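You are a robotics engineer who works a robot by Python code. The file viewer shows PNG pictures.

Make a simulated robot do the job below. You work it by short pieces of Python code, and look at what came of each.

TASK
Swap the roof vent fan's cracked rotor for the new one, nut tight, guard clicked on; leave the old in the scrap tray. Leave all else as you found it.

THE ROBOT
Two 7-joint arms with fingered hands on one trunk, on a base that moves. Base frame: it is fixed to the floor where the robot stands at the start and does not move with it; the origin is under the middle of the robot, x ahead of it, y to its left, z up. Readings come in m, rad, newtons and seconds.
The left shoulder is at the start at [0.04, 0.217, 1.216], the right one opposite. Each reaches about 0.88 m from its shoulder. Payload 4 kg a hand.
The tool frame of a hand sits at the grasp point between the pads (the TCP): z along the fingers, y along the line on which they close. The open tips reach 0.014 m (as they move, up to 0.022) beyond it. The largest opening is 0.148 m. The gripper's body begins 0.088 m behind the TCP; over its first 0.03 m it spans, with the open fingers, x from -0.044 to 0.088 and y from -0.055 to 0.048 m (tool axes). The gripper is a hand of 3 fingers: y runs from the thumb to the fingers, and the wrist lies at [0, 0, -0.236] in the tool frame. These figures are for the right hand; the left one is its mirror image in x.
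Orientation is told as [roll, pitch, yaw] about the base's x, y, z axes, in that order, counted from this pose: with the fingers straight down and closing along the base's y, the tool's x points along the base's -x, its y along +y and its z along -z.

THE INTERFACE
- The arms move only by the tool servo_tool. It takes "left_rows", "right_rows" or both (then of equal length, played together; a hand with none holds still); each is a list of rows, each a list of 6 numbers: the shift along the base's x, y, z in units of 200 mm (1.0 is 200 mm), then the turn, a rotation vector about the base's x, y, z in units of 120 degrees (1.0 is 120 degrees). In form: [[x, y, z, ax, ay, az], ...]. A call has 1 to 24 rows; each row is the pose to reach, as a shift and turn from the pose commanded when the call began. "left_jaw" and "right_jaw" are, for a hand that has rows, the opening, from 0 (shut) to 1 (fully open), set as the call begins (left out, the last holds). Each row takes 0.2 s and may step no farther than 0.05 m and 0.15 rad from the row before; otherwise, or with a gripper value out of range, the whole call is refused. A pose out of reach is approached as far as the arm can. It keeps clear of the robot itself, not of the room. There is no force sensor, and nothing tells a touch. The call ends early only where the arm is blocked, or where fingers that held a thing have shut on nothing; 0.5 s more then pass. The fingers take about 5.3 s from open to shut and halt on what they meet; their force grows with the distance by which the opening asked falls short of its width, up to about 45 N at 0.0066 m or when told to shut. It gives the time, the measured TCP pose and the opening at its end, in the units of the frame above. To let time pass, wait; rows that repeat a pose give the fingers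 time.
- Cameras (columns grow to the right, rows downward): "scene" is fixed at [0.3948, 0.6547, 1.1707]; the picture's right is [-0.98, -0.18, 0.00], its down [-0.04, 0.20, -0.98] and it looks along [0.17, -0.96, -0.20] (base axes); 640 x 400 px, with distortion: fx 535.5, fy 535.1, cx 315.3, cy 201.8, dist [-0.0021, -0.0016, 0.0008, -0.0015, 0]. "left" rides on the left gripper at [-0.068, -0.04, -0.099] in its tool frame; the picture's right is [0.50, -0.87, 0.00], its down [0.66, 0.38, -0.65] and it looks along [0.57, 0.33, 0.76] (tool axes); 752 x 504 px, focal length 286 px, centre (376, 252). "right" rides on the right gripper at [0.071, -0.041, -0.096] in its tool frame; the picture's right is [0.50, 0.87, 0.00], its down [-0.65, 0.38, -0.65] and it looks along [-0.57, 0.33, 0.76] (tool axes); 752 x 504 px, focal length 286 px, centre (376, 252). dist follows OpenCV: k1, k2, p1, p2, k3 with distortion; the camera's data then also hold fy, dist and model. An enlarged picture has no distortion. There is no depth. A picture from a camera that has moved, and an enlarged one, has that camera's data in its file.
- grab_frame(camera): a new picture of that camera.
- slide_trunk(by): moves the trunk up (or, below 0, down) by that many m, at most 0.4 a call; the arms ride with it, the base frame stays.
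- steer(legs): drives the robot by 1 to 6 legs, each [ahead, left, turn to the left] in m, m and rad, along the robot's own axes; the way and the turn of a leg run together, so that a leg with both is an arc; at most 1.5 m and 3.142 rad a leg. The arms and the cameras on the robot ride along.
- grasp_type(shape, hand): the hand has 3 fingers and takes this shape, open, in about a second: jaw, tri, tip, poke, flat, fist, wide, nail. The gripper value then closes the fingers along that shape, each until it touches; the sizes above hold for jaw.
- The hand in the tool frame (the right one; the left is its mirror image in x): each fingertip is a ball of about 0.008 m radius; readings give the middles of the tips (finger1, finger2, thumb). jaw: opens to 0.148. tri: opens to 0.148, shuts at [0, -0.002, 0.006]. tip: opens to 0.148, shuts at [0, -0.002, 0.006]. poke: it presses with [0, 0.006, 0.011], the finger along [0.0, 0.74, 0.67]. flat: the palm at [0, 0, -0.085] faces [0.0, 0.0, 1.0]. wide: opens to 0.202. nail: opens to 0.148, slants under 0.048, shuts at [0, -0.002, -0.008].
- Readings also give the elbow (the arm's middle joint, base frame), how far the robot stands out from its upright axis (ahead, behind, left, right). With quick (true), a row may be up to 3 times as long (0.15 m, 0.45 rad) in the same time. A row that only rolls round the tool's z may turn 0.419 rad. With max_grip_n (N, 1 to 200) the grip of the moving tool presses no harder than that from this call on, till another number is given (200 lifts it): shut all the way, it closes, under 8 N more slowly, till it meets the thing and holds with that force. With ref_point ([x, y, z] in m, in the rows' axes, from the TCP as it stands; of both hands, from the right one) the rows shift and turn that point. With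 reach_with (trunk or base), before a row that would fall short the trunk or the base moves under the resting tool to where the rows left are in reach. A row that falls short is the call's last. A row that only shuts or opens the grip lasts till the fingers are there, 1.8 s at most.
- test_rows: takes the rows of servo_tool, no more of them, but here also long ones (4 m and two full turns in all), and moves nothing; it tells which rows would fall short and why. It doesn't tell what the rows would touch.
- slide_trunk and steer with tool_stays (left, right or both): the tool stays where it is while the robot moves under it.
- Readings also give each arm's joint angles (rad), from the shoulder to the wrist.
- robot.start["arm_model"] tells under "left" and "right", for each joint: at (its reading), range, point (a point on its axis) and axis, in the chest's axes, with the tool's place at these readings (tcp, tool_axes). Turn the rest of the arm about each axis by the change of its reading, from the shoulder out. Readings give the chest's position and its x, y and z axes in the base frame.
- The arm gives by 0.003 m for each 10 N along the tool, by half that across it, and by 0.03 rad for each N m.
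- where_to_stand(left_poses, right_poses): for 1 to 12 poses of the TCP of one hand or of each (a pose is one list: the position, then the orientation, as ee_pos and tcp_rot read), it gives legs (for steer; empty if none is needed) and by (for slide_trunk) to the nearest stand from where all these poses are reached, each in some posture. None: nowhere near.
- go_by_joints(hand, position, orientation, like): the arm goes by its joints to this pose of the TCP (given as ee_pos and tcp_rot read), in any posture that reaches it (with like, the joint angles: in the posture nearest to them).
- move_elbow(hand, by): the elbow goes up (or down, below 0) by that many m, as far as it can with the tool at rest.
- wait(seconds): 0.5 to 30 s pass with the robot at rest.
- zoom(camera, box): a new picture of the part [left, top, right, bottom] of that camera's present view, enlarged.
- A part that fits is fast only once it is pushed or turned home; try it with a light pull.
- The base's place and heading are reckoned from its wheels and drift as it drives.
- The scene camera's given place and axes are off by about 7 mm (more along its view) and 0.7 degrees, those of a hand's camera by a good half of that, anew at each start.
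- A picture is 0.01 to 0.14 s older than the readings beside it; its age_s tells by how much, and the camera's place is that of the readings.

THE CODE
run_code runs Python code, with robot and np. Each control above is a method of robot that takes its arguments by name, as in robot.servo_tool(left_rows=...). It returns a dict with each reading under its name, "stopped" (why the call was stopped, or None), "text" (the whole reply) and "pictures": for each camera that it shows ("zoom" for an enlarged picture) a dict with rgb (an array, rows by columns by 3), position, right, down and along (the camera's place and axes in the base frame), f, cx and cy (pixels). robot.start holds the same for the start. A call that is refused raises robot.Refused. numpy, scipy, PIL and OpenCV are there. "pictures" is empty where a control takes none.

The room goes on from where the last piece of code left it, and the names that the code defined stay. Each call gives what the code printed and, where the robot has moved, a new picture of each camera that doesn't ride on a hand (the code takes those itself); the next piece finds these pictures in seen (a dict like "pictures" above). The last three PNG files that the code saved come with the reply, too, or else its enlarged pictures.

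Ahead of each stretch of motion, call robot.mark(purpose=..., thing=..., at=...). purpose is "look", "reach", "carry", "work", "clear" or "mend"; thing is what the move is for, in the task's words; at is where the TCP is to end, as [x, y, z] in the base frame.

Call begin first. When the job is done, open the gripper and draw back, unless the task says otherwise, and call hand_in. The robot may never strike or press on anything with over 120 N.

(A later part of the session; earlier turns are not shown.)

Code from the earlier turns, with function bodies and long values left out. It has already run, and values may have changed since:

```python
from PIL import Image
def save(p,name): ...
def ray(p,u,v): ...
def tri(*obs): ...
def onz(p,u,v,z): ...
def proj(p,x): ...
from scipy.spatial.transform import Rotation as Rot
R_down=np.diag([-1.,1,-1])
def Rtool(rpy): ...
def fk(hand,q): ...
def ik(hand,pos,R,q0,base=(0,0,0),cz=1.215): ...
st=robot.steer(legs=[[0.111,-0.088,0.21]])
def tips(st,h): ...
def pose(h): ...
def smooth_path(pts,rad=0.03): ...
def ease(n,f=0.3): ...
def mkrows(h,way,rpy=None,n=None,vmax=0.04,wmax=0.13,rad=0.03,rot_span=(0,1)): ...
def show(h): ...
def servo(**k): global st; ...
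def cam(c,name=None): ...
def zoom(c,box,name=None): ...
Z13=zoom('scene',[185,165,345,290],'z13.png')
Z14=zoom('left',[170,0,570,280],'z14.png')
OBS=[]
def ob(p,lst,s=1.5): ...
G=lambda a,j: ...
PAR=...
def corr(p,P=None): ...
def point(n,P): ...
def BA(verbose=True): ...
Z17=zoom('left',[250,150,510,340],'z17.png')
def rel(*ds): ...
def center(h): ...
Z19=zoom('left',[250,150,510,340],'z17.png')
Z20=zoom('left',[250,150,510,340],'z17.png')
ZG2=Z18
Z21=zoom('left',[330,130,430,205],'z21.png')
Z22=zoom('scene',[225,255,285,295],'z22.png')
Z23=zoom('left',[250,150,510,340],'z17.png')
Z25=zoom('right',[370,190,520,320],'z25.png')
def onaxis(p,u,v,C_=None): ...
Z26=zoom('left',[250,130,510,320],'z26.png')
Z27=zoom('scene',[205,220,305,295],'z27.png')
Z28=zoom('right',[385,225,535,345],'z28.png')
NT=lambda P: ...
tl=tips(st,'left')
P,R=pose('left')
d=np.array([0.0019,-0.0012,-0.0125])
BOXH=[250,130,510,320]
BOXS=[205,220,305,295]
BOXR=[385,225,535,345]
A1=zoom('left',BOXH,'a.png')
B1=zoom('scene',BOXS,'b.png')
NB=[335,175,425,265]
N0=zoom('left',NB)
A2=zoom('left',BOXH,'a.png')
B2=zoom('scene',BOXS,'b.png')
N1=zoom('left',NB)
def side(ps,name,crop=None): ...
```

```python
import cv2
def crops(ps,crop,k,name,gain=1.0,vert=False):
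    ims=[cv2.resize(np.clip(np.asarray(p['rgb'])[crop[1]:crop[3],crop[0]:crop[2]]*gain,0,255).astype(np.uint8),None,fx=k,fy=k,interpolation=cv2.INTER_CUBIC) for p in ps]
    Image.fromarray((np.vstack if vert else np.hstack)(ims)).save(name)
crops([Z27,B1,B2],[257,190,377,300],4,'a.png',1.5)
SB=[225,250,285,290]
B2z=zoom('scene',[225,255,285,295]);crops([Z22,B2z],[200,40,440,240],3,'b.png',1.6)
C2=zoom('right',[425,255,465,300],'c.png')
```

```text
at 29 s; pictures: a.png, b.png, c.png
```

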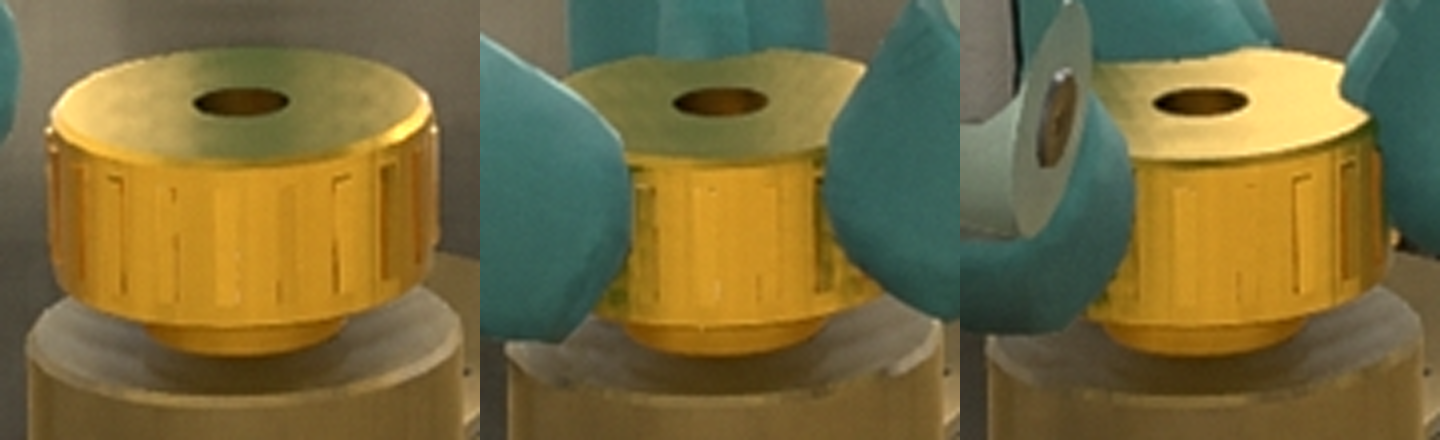

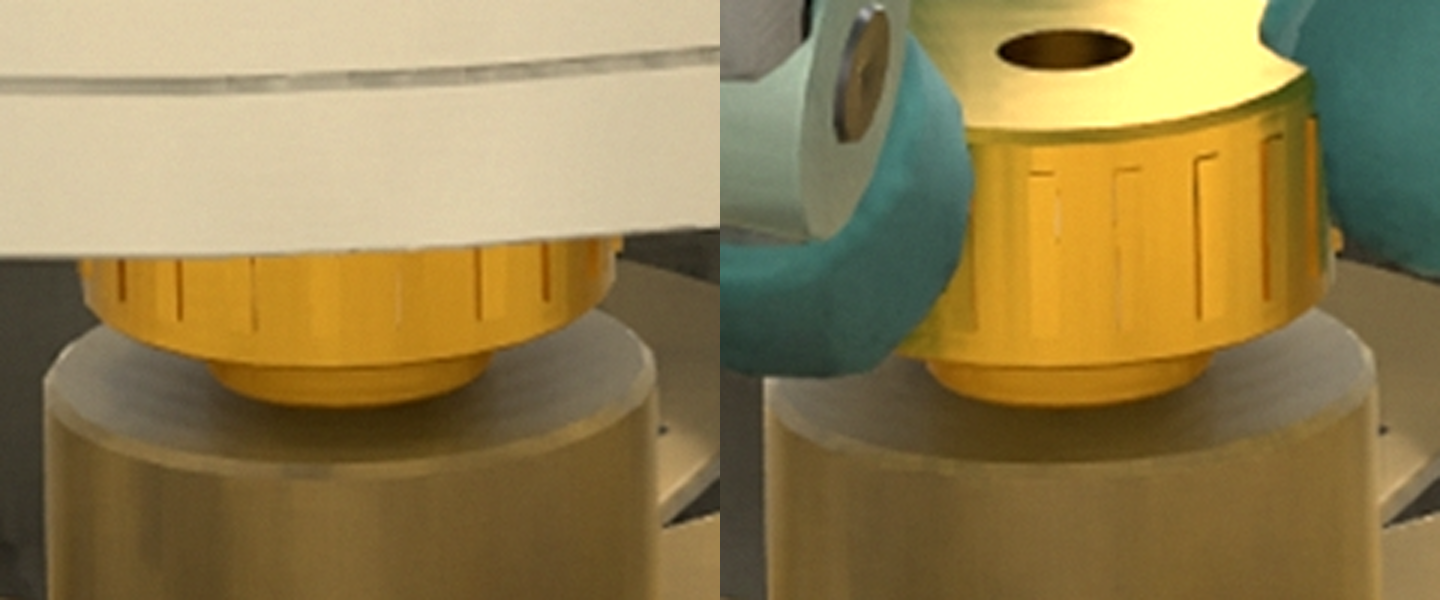

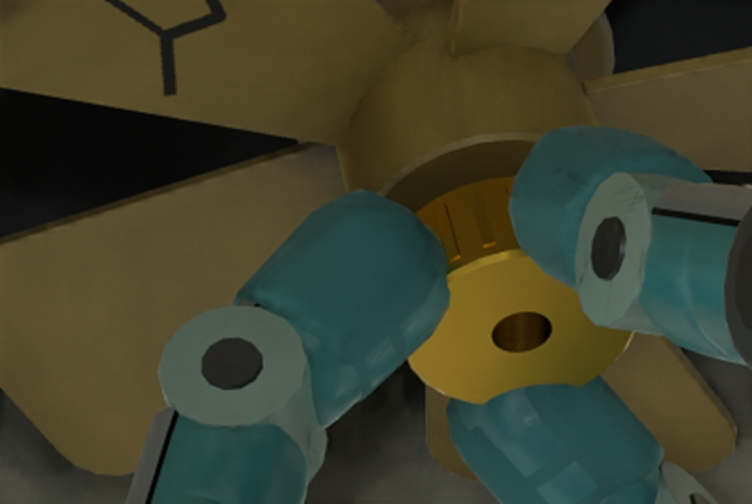

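```python
MOUNT={'left':(np.array([-0.0710,-0.0410,-0.0970]),np.array([[0.5,-0.866,0],[0.6552,0.3783,-0.654],[0.5664,0.327,0.7565]]).T),
       'right':(np.array([0.0710,-0.0410,-0.0970]),np.array([[0.5,0.866,0],[-0.6552,0.3783,-0.654],[-0.5664,0.327,0.7565]]).T)}
def toolcam(p):
    q=dict(p);o,M=MOUNT[p['cam']];q['position']=o;q['right'],q['down'],q['along']=M.T;return corr(q)
def cam_tcp(p):
    o,M=MOUNT[p['cam']];Rm=np.array([p['right'],p['down'],p['along']]).T@np.linalg.inv(M)
    Rm=Rot.from_matrix(Rm).as_matrix()
    return p['position']-Rm@o,Rot.from_matrix(Rm@R_down.T).as_euler('xyz')
for nm,p in [('Z14',Z14),('Z17',Z17),('Z19',Z19),('Z20',Z20),('Z23',Z23),('Z26',Z26),('A1',A1),('N0',N0),('A2',A2),('N1',N1)]:
    print(nm,*cam_tcp(p),p['st']['left_ee_pos'],p['st']['left_tcp_rot'])
print('nut in tool',onz(toolcam(Z26),364.5,235.5,0.013),onz(toolcam(A1),371,275,0.0),onz(toolcam(A2),364.5,276,0.0))
print('knob in tool',onz(toolcam(Z20),374,235,-0.005),onz(toolcam(Z19),378,232,-0.005))
def shift(a,b,crop):
    f=lambda p:cv2.cvtColor(np.asarray(p['rgb']).astype(np.uint8),cv2.COLOR_RGB2GRAY).astype(np.float32)[crop[1]:crop[3],crop[0]:crop[2]]
    return f(a),f(b)
a,b=shift(Z22,B2z,[300,150,335,185])
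def ed(p):
    im=np.asarray(p['rgb']).astype(float)[165:185,305:330];s=(im[...,2]/(im[...,0]+1)).mean(1);s=(s-s[:4].mean())/(s[-4:].mean()-s[:4].mean());return 185-s.sum()
print(ed(Z22),ed(B2z))
def hole(p,crop):
    g=np.asarray(p['rgb']).astype(float)[crop[1]:crop[3],crop[0]:crop[2],1];m=g<(0.62*np.median(g[[0,-1]]));y,x=np.nonzero(m);return x.mean()+crop[0],y.mean()+crop[1],m.sum()
print([hole(p,[303,209,332,222]) for p in (Z27,B1,B2)])
LN1=cam('left','a.png')
```

```text
Z14 [ 0.6088 -0.0619  0.996 ] [0.0015 0.0016 0.2155] [0.6099, -0.0623, 0.9955] [0.0, 0.002, 0.213]
Z17 [ 0.6169 -0.0572  0.958 ] [0.0022 0.0023 0.2132] [0.6185, -0.056, 0.956] [0.002, 0.004, 0.213]
Z19 [ 0.615  -0.0576  0.9553] [0.0016 0.0033 0.2089] [0.6178, -0.0589, 0.953] [0.002, 0.005, 0.21]
Z20 [ 0.6171 -0.0585  0.9935] [0.0016 0.0027 0.2142] [0.6188, -0.0574, 0.9911] [0.0, 0.001, 0.213]
Z23 [0.5264 0.3242 0.9051] [0.0011 0.0025 0.2144] [0.5281, 0.3251, 0.9021] [0.002, 0.001, 0.213]
Z26 [ 0.6195 -0.056   0.9469] [-0.0022 -0.0013 -1.7529] [0.6166, -0.059, 0.9445] [0.0, -0.002, -1.752]
A1 [ 0.6212 -0.0564  0.9329] [-0.0024 -0.0043 -1.7541] [0.6193, -0.0594, 0.9312] [0.0, -0.002, -1.753]
N0 [ 0.6212 -0.0564  0.9329] [-0.0024 -0.0043 -1.7541] [0.6193, -0.0594, 0.9312] [0.0, -0.002, -1.753]
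A2 [ 0.6191 -0.0558  0.9329] [-0.003  -0.0015 -1.0591] [0.6166, -0.0594, 0.9313] [-0.003, 0.0, -1.06]
N1 [ 0.6191 -0.0558  0.9329] [-0.003  -0.0015 -1.0591] [0.6166, -0.0594, 0.9313] [-0.003, 0.0, -1.06]
nut in tool [-0.0032  0.0008  0.013 ] [-0.004  -0.0007  0.    ] [-0.0043  0.0002  0.    ]
knob in tool [-0.005  -0.0018 -0.005 ] [-0.0052 -0.0026 -0.005 ]
181.67913937289822 180.5505857632195
[(np.float64(317.1374045801527), np.float64(215.06870229007635), np.int64(131)), (np.float64(316.4076923076923), np.float64(214.93846153846152), np.int64(130)), (np.float64(316.4779411764706), np.float64(215.0735294117647), np.int64(136))]
at 29 s; pictures: a.png
```

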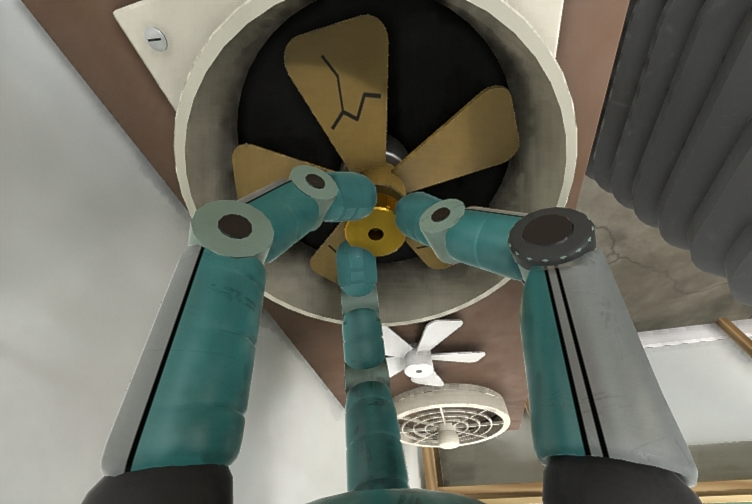

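```python
MOUNT['left']=(np.array([-0.0683,-0.0402,-0.0990]),MOUNT['left'][1])
MOUNT['right']=(np.array([0.0713,-0.0408,-0.0963]),MOUNT['right'][1])
servo(left_rows=rel(*[[0,0,0,0,0,-a] for a in (0.08,0.22,0.4,0.6,0.78,0.9)]))
print(center('left'));print([l for l in st['text'].split('\n') if 'allow' in l])
A3=zoom('left',BOXH,'a.png');B3=zoom('scene',BOXS,'b.png');N2=zoom('left',NB);B3z=zoom('scene',[225,255,285,295])
crops([B2z,B3z],[200,20,440,240],3,'c.png',1.4)
print(cam_tcp(A3),hole(B3,[303,207,332,222]))
```

```text
left t 31.3 stopped stopped in row 6 (left hand): the held thing left the tool; the commanded pose is now the measured one pos [0.5975, -0.0648, 0.9314] rot [-0.047, -0.02, -1.927] w 0.0 
  tips [[0.0186, 0.0012, -0.0124], [0.0069, -0.02, -0.0046], [-0.0006, 0.0054, -0.005]] 
  q [1.56, -0.035, -1.726, 1.377, -2.032, 1.719, -2.831] elbow [0.4813, 0.1793, 1.2123] chest [0.1236, -0.0743, 1.2187]
(array([ 0.0069, -0.0062]), np.float64(0.013814714350892824), array([ 0.5945, -0.0561,  0.9389]))
["left joints allow a turn about the tool's z of: [0.175, -6.283]"]
(array([ 0.5992, -0.0663,  0.9318]), array([-0.0438, -0.0185, -1.9256])) (np.float64(320.66350710900474), np.float64(213.62559241706163), np.int64(211))
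at 31 s; pictures: scene, a.png, b.png, c.png
```

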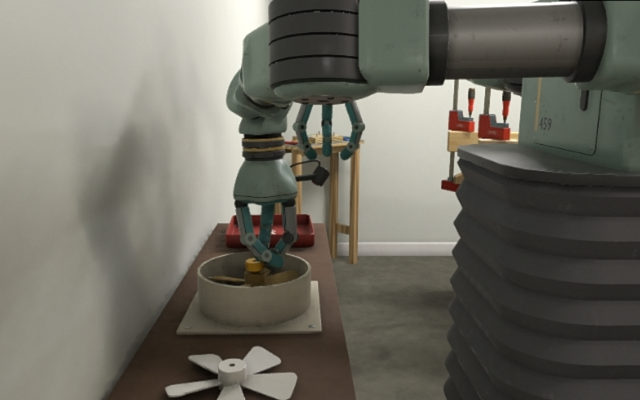

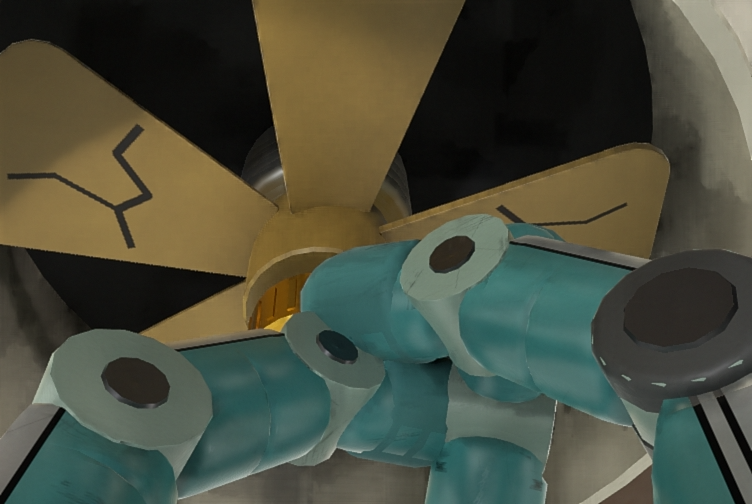

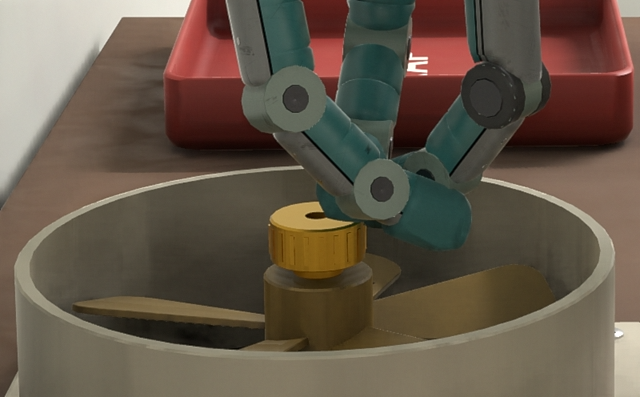

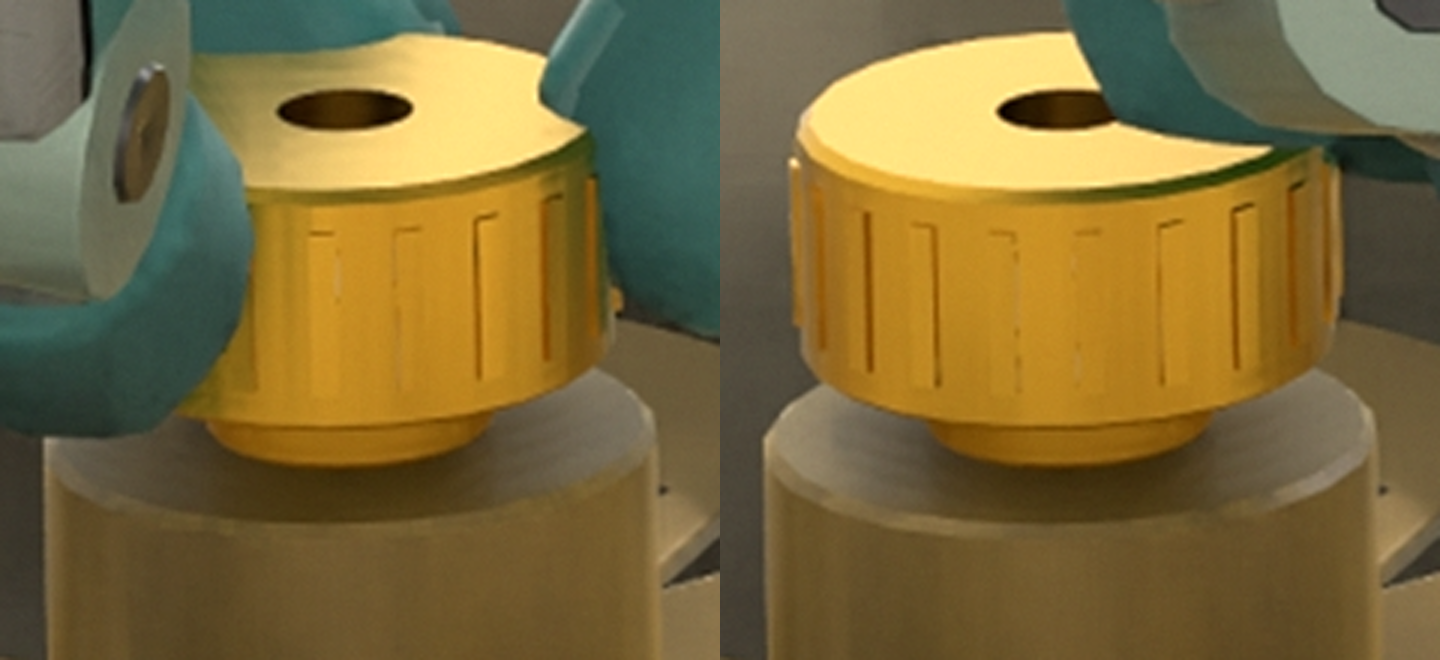

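```python
def avgzoom(c,box,n=6):
    ps=[zoom(c,box) for _ in range(n)];p=dict(ps[0]);p['rgb']=np.mean([np.asarray(q['rgb']).astype(float) for q in ps],0);return p
B3a=avgzoom('scene',[225,255,285,295]);B3b=avgzoom('scene',BOXS)
def edge(p,crop):
    im=np.asarray(p['rgb']).astype(float)[crop[1]:crop[3],crop[0]:crop[2]].mean(1)
    a,b=im[:2].mean(0),im[-2:].mean(0);s=(im-a)@(b-a)/((b-a)@(b-a));return round(crop[3]-s.sum(),2)
for nm,crop in [('collar bottom',[308,171,326,180]),('hub top front',[308,190,326,204])]:
    print(nm,[edge(p,crop) for p in (Z22,B2z,B3z,B3a)])
for nm,crop in [('hole top',[308,46,316,54]),('hole bottom',[308,59,320,68])]:
    print(nm,[edge(p,crop) for p in (B2z,B3z,B3a)])
for nm,crop in [('collar bottom',[310,275,324,283]),('hole top',[310,209,316,215]),('hole bottom',[311,216,320,222]),('knurl bottom left',[280,262,286,271]),('top left',[285,202,292,210])]:
    print(nm,[edge(p,crop) for p in (Z27,B1,B2,B3,B3b)])
crops([Z27,B3b],[257,190,377,300],6,'a.png',1.4)
crops([Z22,B2z,B3a],[215,125,420,200],6,'b.png',1.6,vert=True)
```

```text
collar bottom [np.float64(175.22), np.float64(175.01), np.float64(174.87), np.float64(174.86)]
hub top front [np.float64(193.82), np.float64(194.28), np.float64(194.83), np.float64(194.9)]
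hole top [np.float64(50.05), np.float64(50.0), np.float64(50.01)]
hole bottom [np.float64(63.55), np.float64(63.37), np.float64(63.36)]
collar bottom [np.float64(278.7), np.float64(278.61), np.float64(278.63), np.float64(278.58), np.float64(278.57)]
hole top [np.float64(212.42), np.float64(212.48), np.float64(212.58), np.float64(212.51), np.float64(212.51)]
hole bottom [np.float64(219.19), np.float64(219.17), np.float64(219.04), np.float64(218.96), np.float64(218.96)]
knurl bottom left [np.float64(267.79), np.float64(267.7), np.float64(267.55), np.float64(267.73), np.float64(267.77)]
top left [np.float64(205.48), np.float64(205.92), np.float64(205.83), np.float64(205.66), np.float64(205.66)]
at 31 s; pictures: a.png, b.png
```

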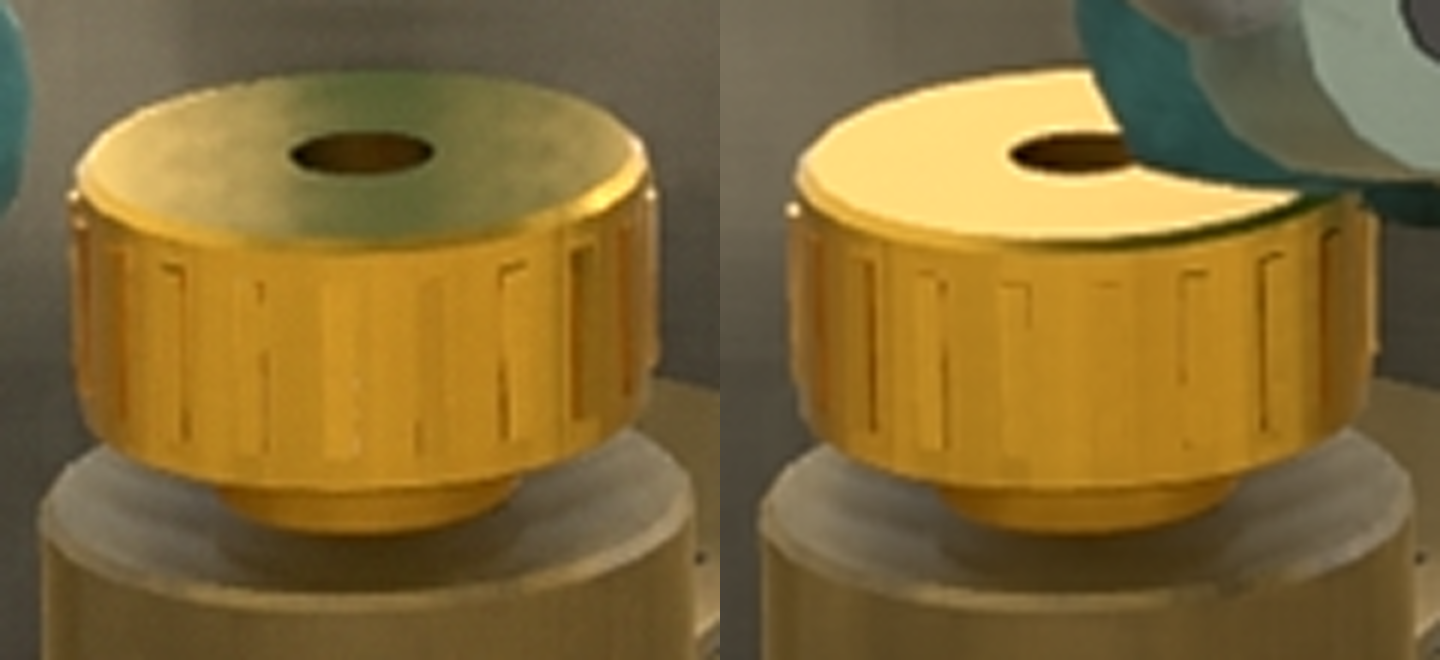

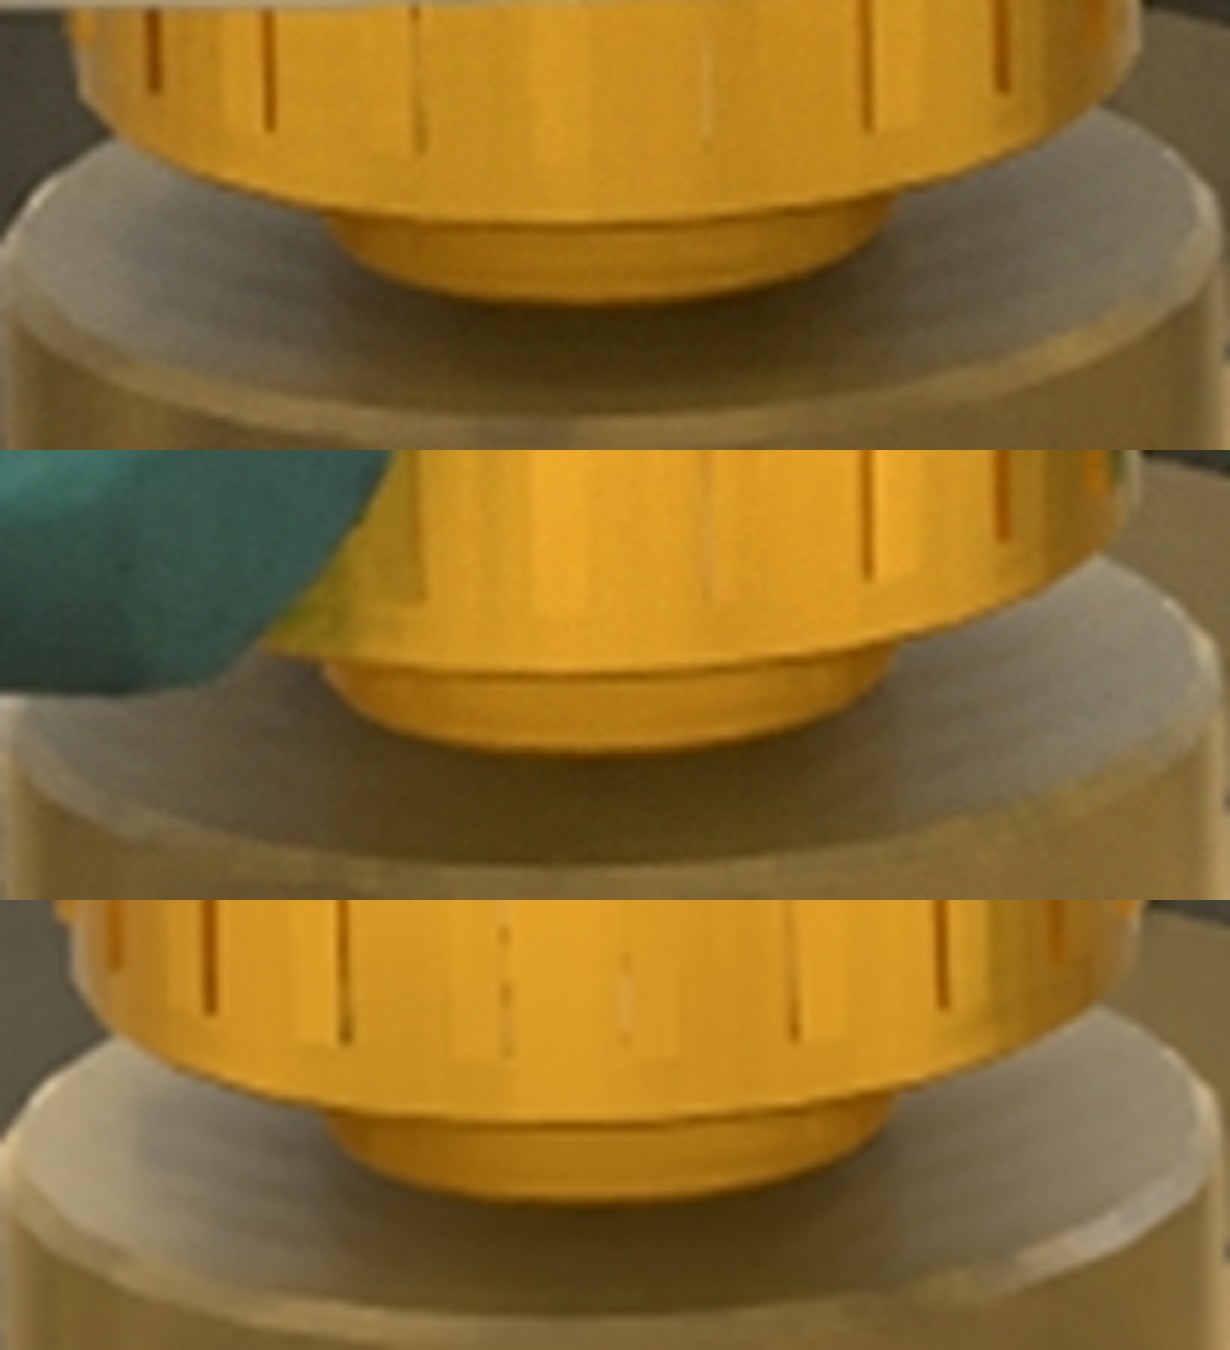

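```python
C=np.array([0.6188,-0.0597])
robot.mark(purpose='mend',thing='nut',at=[C[0],C[1],0.952])
p,_=pose('left')
rows=mkrows('left',[p+[0,0,0.022],[C[0],C[1],0.952]],[0,0,-1.753],n=8,rad=0.008,rot_span=(0.3,1))
servo(left_rows=rows,left_jaw=0.28)
A4=zoom('left',BOXH,'a.png');B4=avgzoom('scene',BOXS);save(B4,'b.png');B4z=avgzoom('scene',[225,255,285,295])
N4=avgzoom('left',[335,160,425,240]);save(N4,'c.png')
print(cam_tcp(A4),[hole(p,[303,209,332,222]) for p in (Z27,B4)])
for nm,crop in [('collar bottom',[310,275,324,283]),('hole top',[310,209,324,215]),('hole bottom',[310,216,324,222]),('knurl bottom left',[280,262,286,271]),('top left',[285,202,292,210])]:
    print(nm,[edge(p,crop) for p in (Z27,B4)])
```

```text
left t 33.4 stopped None pos [0.6279, -0.06, 0.953] rot [0.02, 0.006, -1.753] w 0.0409 
  tips [[-0.0247, 0.0152, 0.0062], [0.0253, 0.0142, 0.0065], [-0.0001, -0.0289, 0.0059]] 
  q [1.602, -0.035, -1.709, 1.342, -2.061, 1.723, -2.686] elbow [0.4808, 0.1803, 1.2263] chest [0.1268, -0.0746, 1.2175]
(array([ 0.6289, -0.0617,  0.9521]), array([ 0.0207,  0.0073, -1.7492])) [(np.float64(317.1374045801527), np.float64(215.06870229007635), np.int64(131)), (np.float64(316.60869565217394), np.float64(215.03623188405797), np.int64(138))]
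collar bottom [np.float64(278.7), np.float64(278.65)]
hole top [np.float64(212.28), np.float64(212.36)]
hole bottom [np.float64(219.03), np.float64(218.83)]
knurl bottom left [np.float64(267.79), np.float64(267.77)]
top left [np.float64(205.48), np.float64(205.14)]
at 33 s; pictures: scene, a.png, b.png, c.png
```

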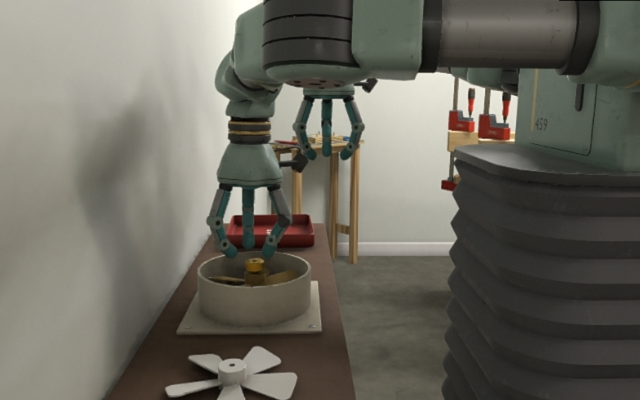

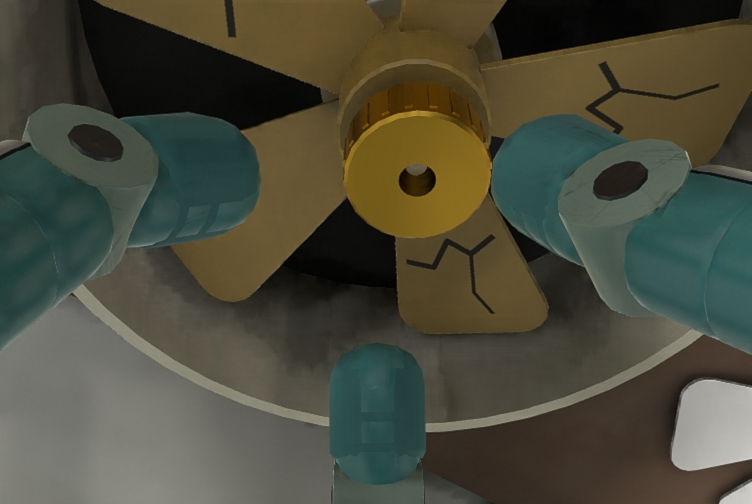

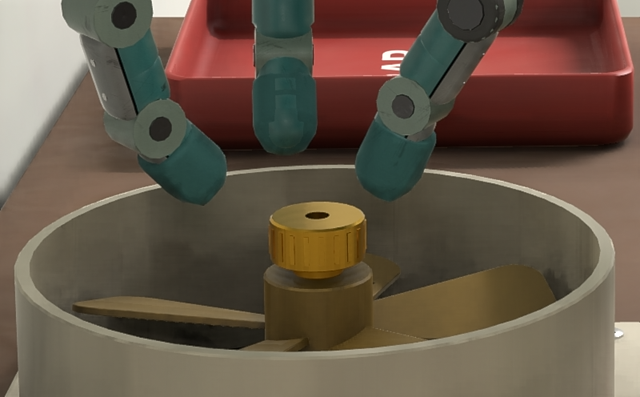

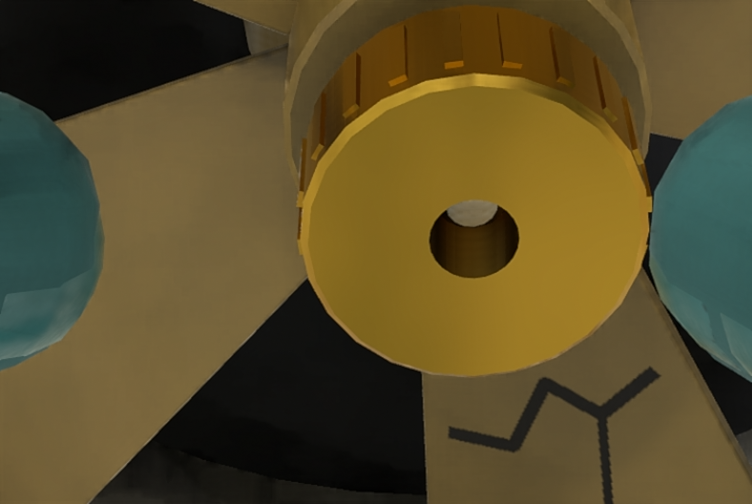

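```python
from scipy.ndimage import map_coordinates, gaussian_filter
def projN(q,X):
    d=X-q['position'];z=d@q['along'];return q['cx']+q['f']*(d@q['right'])/z,q['cy']+q['f']*(d@q['down'])/z
def sample(p,X):
    q=corr(p);u,v=projN(q,X.reshape(-1,3));im=np.asarray(p['rgb']).astype(float)
    return np.stack([map_coordinates(im[...,k],[v,u],order=1) for k in range(3)],-1).reshape(X.shape[:-1]+(3,))
def rect(p,c,half=0.016,n=400):
    g=np.linspace(-half,half,n);X=np.stack(np.broadcast_arrays(c[0]+g[None,:],c[1]-g[:,None],c[2]),-1);return sample(p,X)
def polar(p,c,r0,r1,nr=120,na=1440,dz=0):
    a=np.linspace(0,2*np.pi,na,endpoint=False);r=np.linspace(r0,r1,nr)
    X=np.stack(np.broadcast_arrays(c[0]+r[:,None]*np.cos(a),c[1]+r[:,None]*np.sin(a),c[2]+dz),-1);return sample(p,X)
lst=[(Z21,385.5,270),(Z26,364.5,235.5),(N0,366,328),(N1,352.5,331),(N4,474,239)]
cs=[onz(corr(p),u,v,0.9318) for p,u,v in lst]
ims=[rect(p,c) for (p,_,_),c in zip(lst,cs)]
def enh(im):
    g=gaussian_filter(im[...,0],4);g=(g-gaussian_filter(g,25))*25+128;return np.repeat(np.clip(g,0,255)[...,None],3,-1)
def enh2(im):
    yy,xx=np.mgrid[:400,:400];rr=np.hypot(yy-200,xx-200);m=((rr>50)&(rr<142)&(im[...,0]>im[...,2]*2)).astype(float)
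    g=im[...,0];a=gaussian_filter(g*m,4)/(gaussian_filter(m,4)+1e-6);b=gaussian_filter(g*m,20)/(gaussian_filter(m,20)+1e-6)
    return np.repeat(np.clip((a-b)*m*100+128,0,255)[...,None],3,-1)
Image.fromarray(np.vstack([np.hstack(ims),np.hstack([enh2(i) for i in ims])]).astype(np.uint8)).save('a.png')
Image.fromarray(np.clip(np.vstack([polar(p,c,0.011,0.0155,150) for (p,_,_),c in zip(lst,cs)])*1.4,0,255).astype(np.uint8)).save('b.png')
```

```text
at 33 s; pictures: a.png, b.png
```

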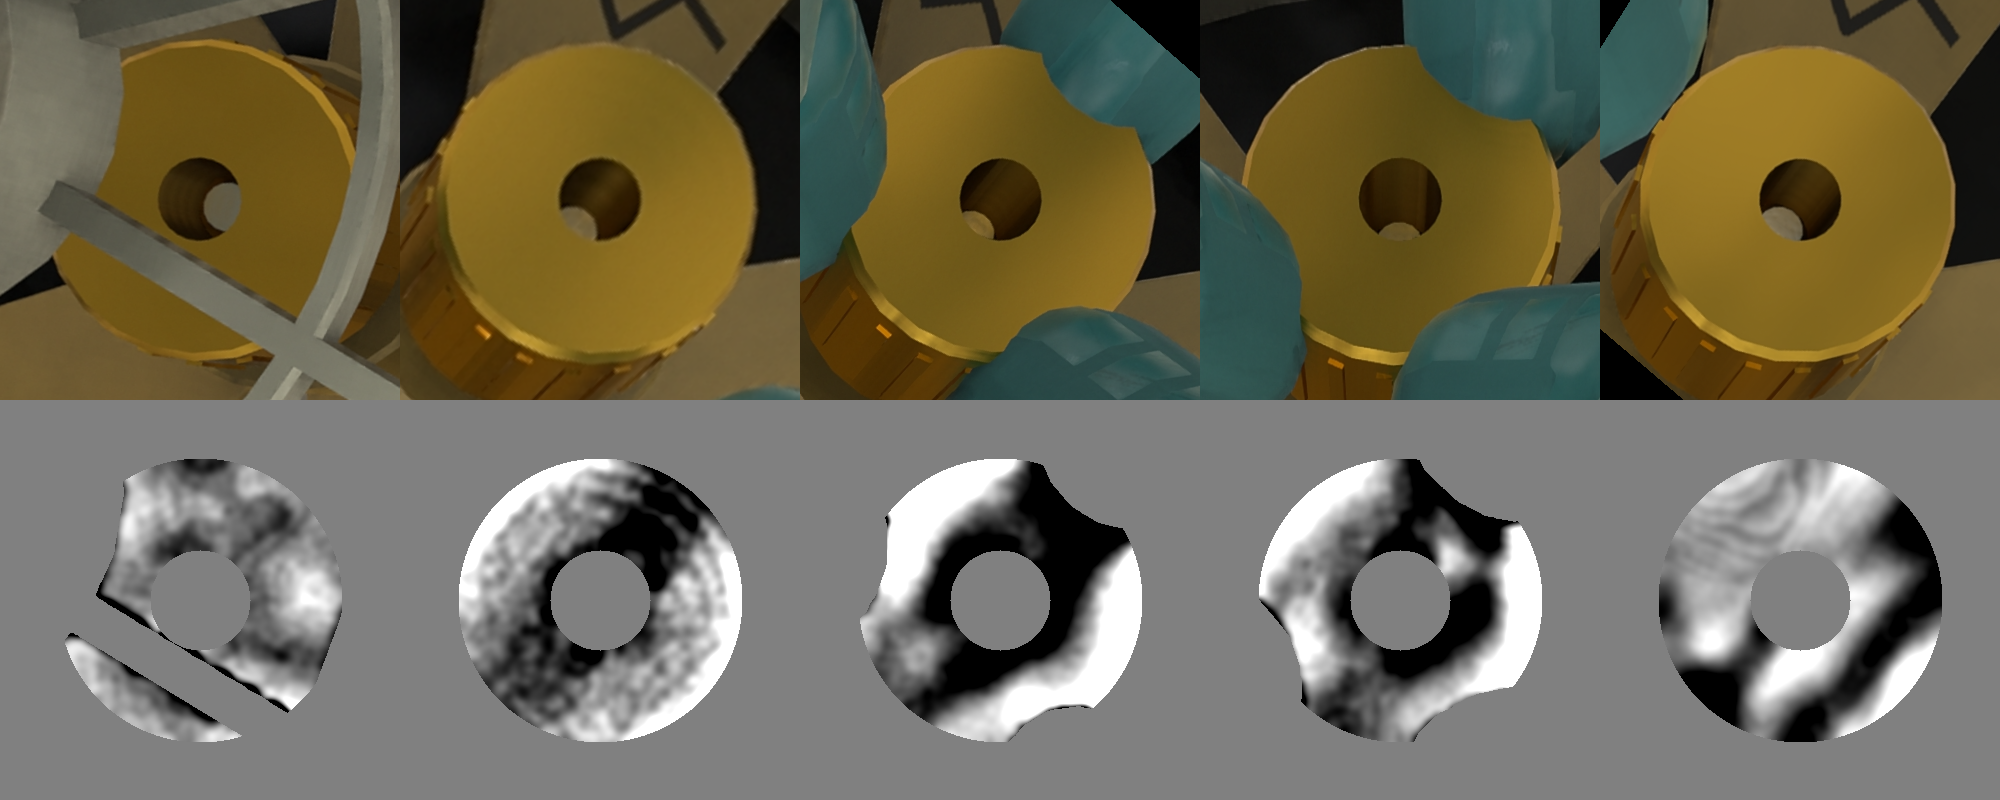

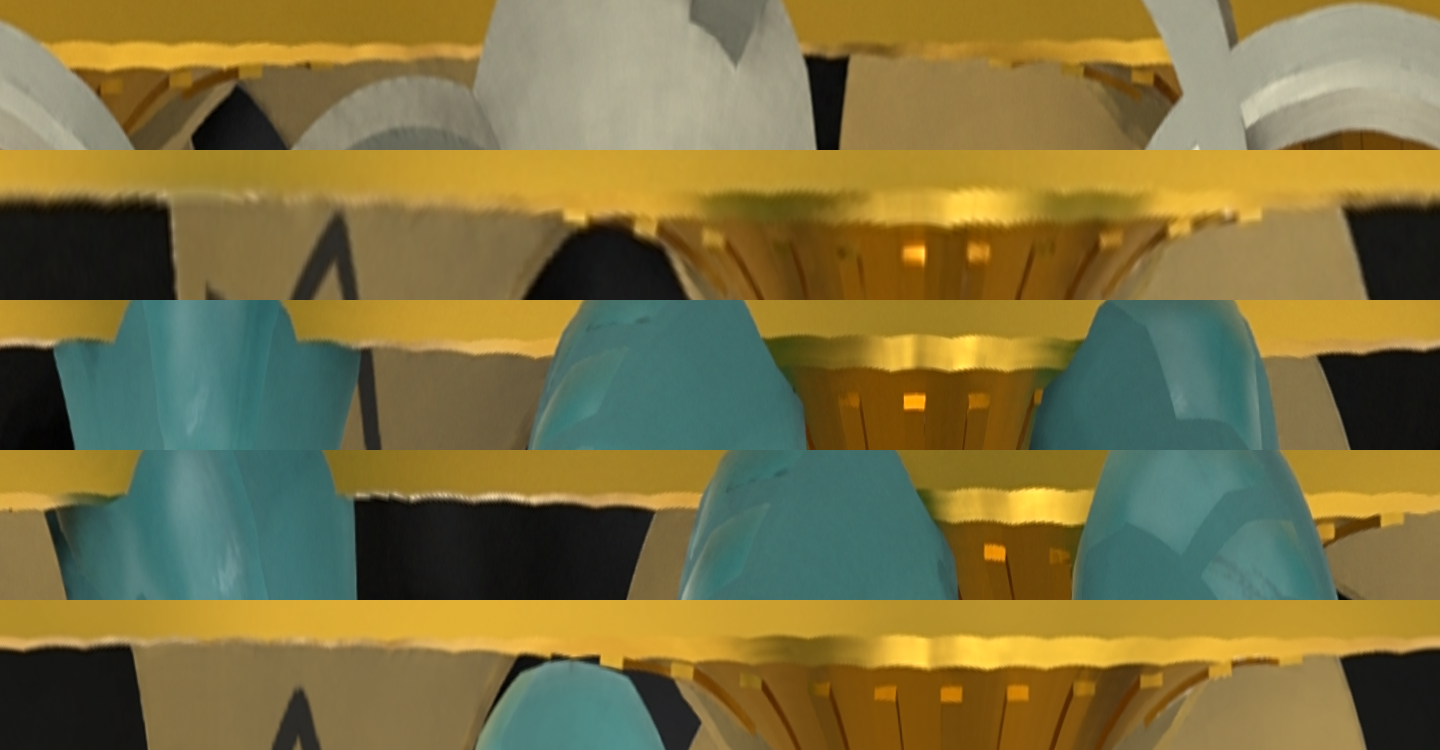

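```python
def facet(p,c,ranges,r0=0.0117,r1=0.0127):
    P=polar(p,c,r0,r1,60);g=P.sum(-1)
    d=np.abs(gaussian_filter(g,(2,2),order=(1,0)))**3;e=(d*np.arange(60)[:,None]).sum(0)/d.sum(0)
    out=[]
    for a,b in ranges:
        i=np.arange(a,b);th=i/4*np.pi/180;t=(i-i.mean())/100
        A=np.c_[np.ones_like(t),t,t*t,np.cos(24*th),np.sin(24*th)];s=np.linalg.lstsq(A,e[i%1440],rcond=None)[0]
        out.append((round(np.degrees(np.arctan2(s[4],s[3]))/24%15,1),round(np.hypot(s[3],s[4]),1)))
    return [(float(a),float(b)) for a,b in out]
print('Z21',facet(Z21,cs[0],[(70,470),(900,1150)]))
print('N0',facet(N0,cs[2],[(780,1060),(380,540),(1270,1490)]))
print('N1',facet(N1,cs[3],[(930,1090),(1320,1480),(370,640)]))
print('N4',facet(N4,cs[4],[(700,1000),(1000,1300),(1350,1560)]))
```

```text
Z21 [(12.7, 2.1), (13.8, 1.1)]
N0 [(10.2, 1.0), (11.8, 1.4), (10.6, 1.8)]
N1 [(11.3, 2.3), (12.5, 2.4), (13.0, 2.0)]
N4 [(8.8, 2.7), (7.4, 1.2), (5.6, 2.5)]
at 33 s; pictures: none, as the robot has not moved
```

```python
robot.mark(purpose='mend',thing='nut',at=[C[0],C[1],0.9295])
pe=(np.array(st['left_ee_pos'])+cam_tcp(A4)[0])/2
nut=onz(corr(A4),417,181,0.9318);print(nut,nut-cam_tcp(A4)[0],np.r_[C,0.9318]-pe)
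off=np.array(st['left_ee_pos'])-pe
rows=mkrows('left',[np.r_[C,0.946]+off,np.r_[C,0.9295]+off],[0,0,-1.753],n=7,rad=0.005,rot_span=(0,0.5))
servo(left_rows=rows,left_jaw=0.25)
A5=zoom('left',BOXH,'a.png');B5=zoom('scene',BOXS,'b.png')
print(cam_tcp(A5))
```

```text
[ 0.6205 -0.0603  0.9318] [-0.0084  0.0014 -0.0203] [-0.0096  0.0011 -0.0207]
left t 35.3 stopped None pos [0.6171, -0.0581, 0.9306] rot [0.002, 0.0, -1.748] w 0.0353 
  tips [[-0.023, 0.0125, 0.006], [0.0229, 0.0132, 0.0065], [0.0003, -0.0257, 0.0064]] 
  q [1.562, -0.028, -1.724, 1.361, -2.07, 1.698, -2.66] elbow [0.4798, 0.1871, 1.2127] chest [0.1268, -0.0745, 1.2175]
(array([ 0.6206, -0.0616,  0.9312]), array([ 0.0021,  0.0013, -1.7506]))
at 35 s; pictures: scene, a.png, b.png
```

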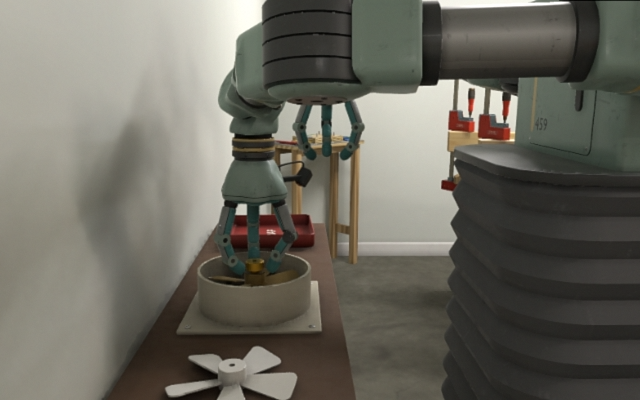

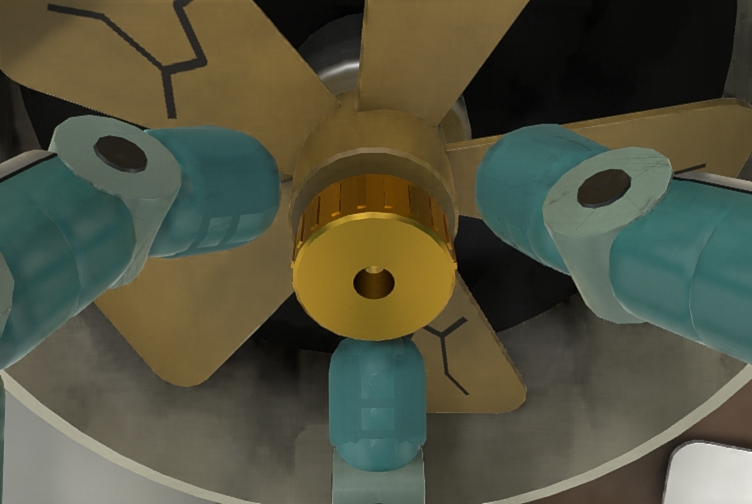

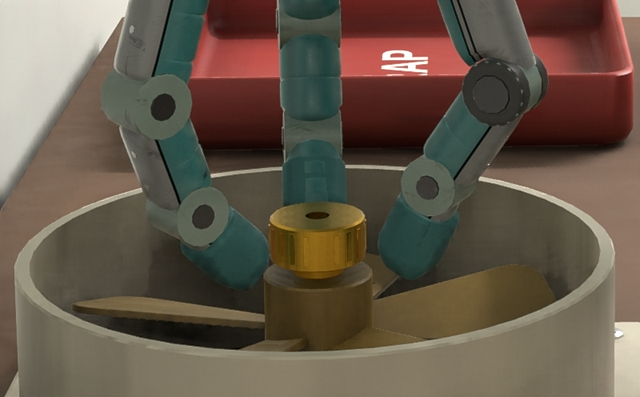

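```python
servo(left_rows=rel(*[[0.0004,-0.0003,0]]*5),left_jaw=0.11,max_grip_n=22)
print(center('left'))
A6=zoom('left',BOXH,'a.png');B6=zoom('scene',BOXS,'b.png');N6=zoom('left',NB);B6z=zoom('scene',[225,255,285,295])
print(cam_tcp(A6))
```

```text
left t 37.2 stopped None pos [0.618, -0.0595, 0.9288] rot [0.0, 0.0, -1.75] w 0.0228 
  tips [[-0.0157, 0.0072, 0.0057], [0.0163, 0.0076, 0.0055], [-0.0004, -0.0168, 0.0042]] 
  q [1.56, -0.03, -1.726, 1.358, -2.068, 1.698, -2.663] elbow [0.4789, 0.1823, 1.2097] chest [0.1268, -0.0744, 1.2175]
(array([0.0004, 0.0006]), np.float64(0.017395226075155097), array([ 0.6186, -0.0592,  0.9237]))
(array([ 0.6207, -0.0604,  0.9297]), array([ 0.0002,  0.0022, -1.7501]))
at 37 s; pictures: scene, a.png, b.png
```

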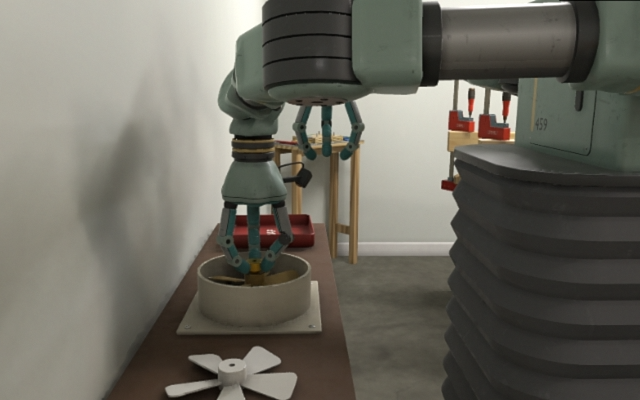

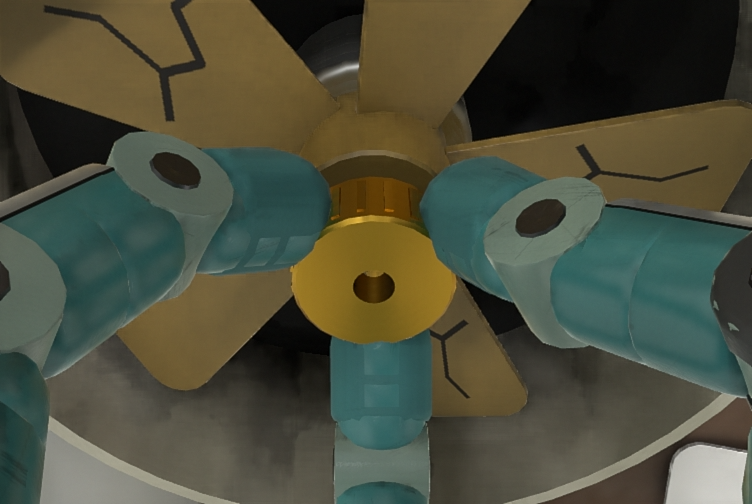

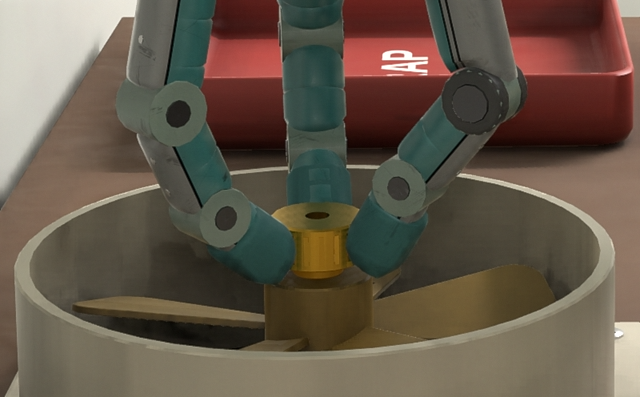

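```python
robot.mark(purpose='work',thing='nut',at=[C[0],C[1],0.9295])
def lag(h='left'):
    c,r,_=center(h);t=np.array(st[h+'_fingertips'])[:,:2]-c
    a=np.degrees(np.arctan2(t[:,1],t[:,0]));nom=np.array([150,30,-90]) if h=='left' else np.array([30,150,-90])
    print('centre',c,'r',round(r,4),'lag(cw +)',np.round((a-nom+180)%360-180,1),[l for l in st['text'].split('\n') if 'allow' in l])
servo(left_rows=rel(*[[0,0,0,0,0,a] for a in (0.07,0.2,0.35,0.45)]))
lag()
A7=zoom('left',BOXH,'a.png');B7=zoom('scene',BOXS);N7=zoom('left',NB);B7z=zoom('scene',[225,255,285,295])
print(cam_tcp(A7));side([N6,N7],'c.png',[130,0,620,504]);crops([B6z,B7z],[200,20,440,240],3,'b.png',1.4)
```

```text
left t 38.7 stopped None pos [0.6182, -0.0613, 0.93] rot [0.001, 0.003, -1.298] w 0.0223 
  tips [[-0.0141, 0.0103, 0.0056], [0.0172, 0.0062, 0.0057], [0.0, -0.0165, 0.0049]] 
  q [1.525, -0.028, -1.672, 1.356, -2.143, 1.763, -2.238] elbow [0.4801, 0.1836, 1.1985] chest [0.1274, -0.0751, 1.2177]
centre [0.0006 0.0009] r 0.0174 lag(cw +) [ -2.6 -12.4  -1.9] ["left joints allow a turn about the tool's z of: [0.698, -5.585]"]
(array([ 0.6191, -0.0617,  0.9298]), array([-0.0001,  0.0037, -1.2959]))
at 39 s; pictures: scene, a.png, c.png, b.png
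```

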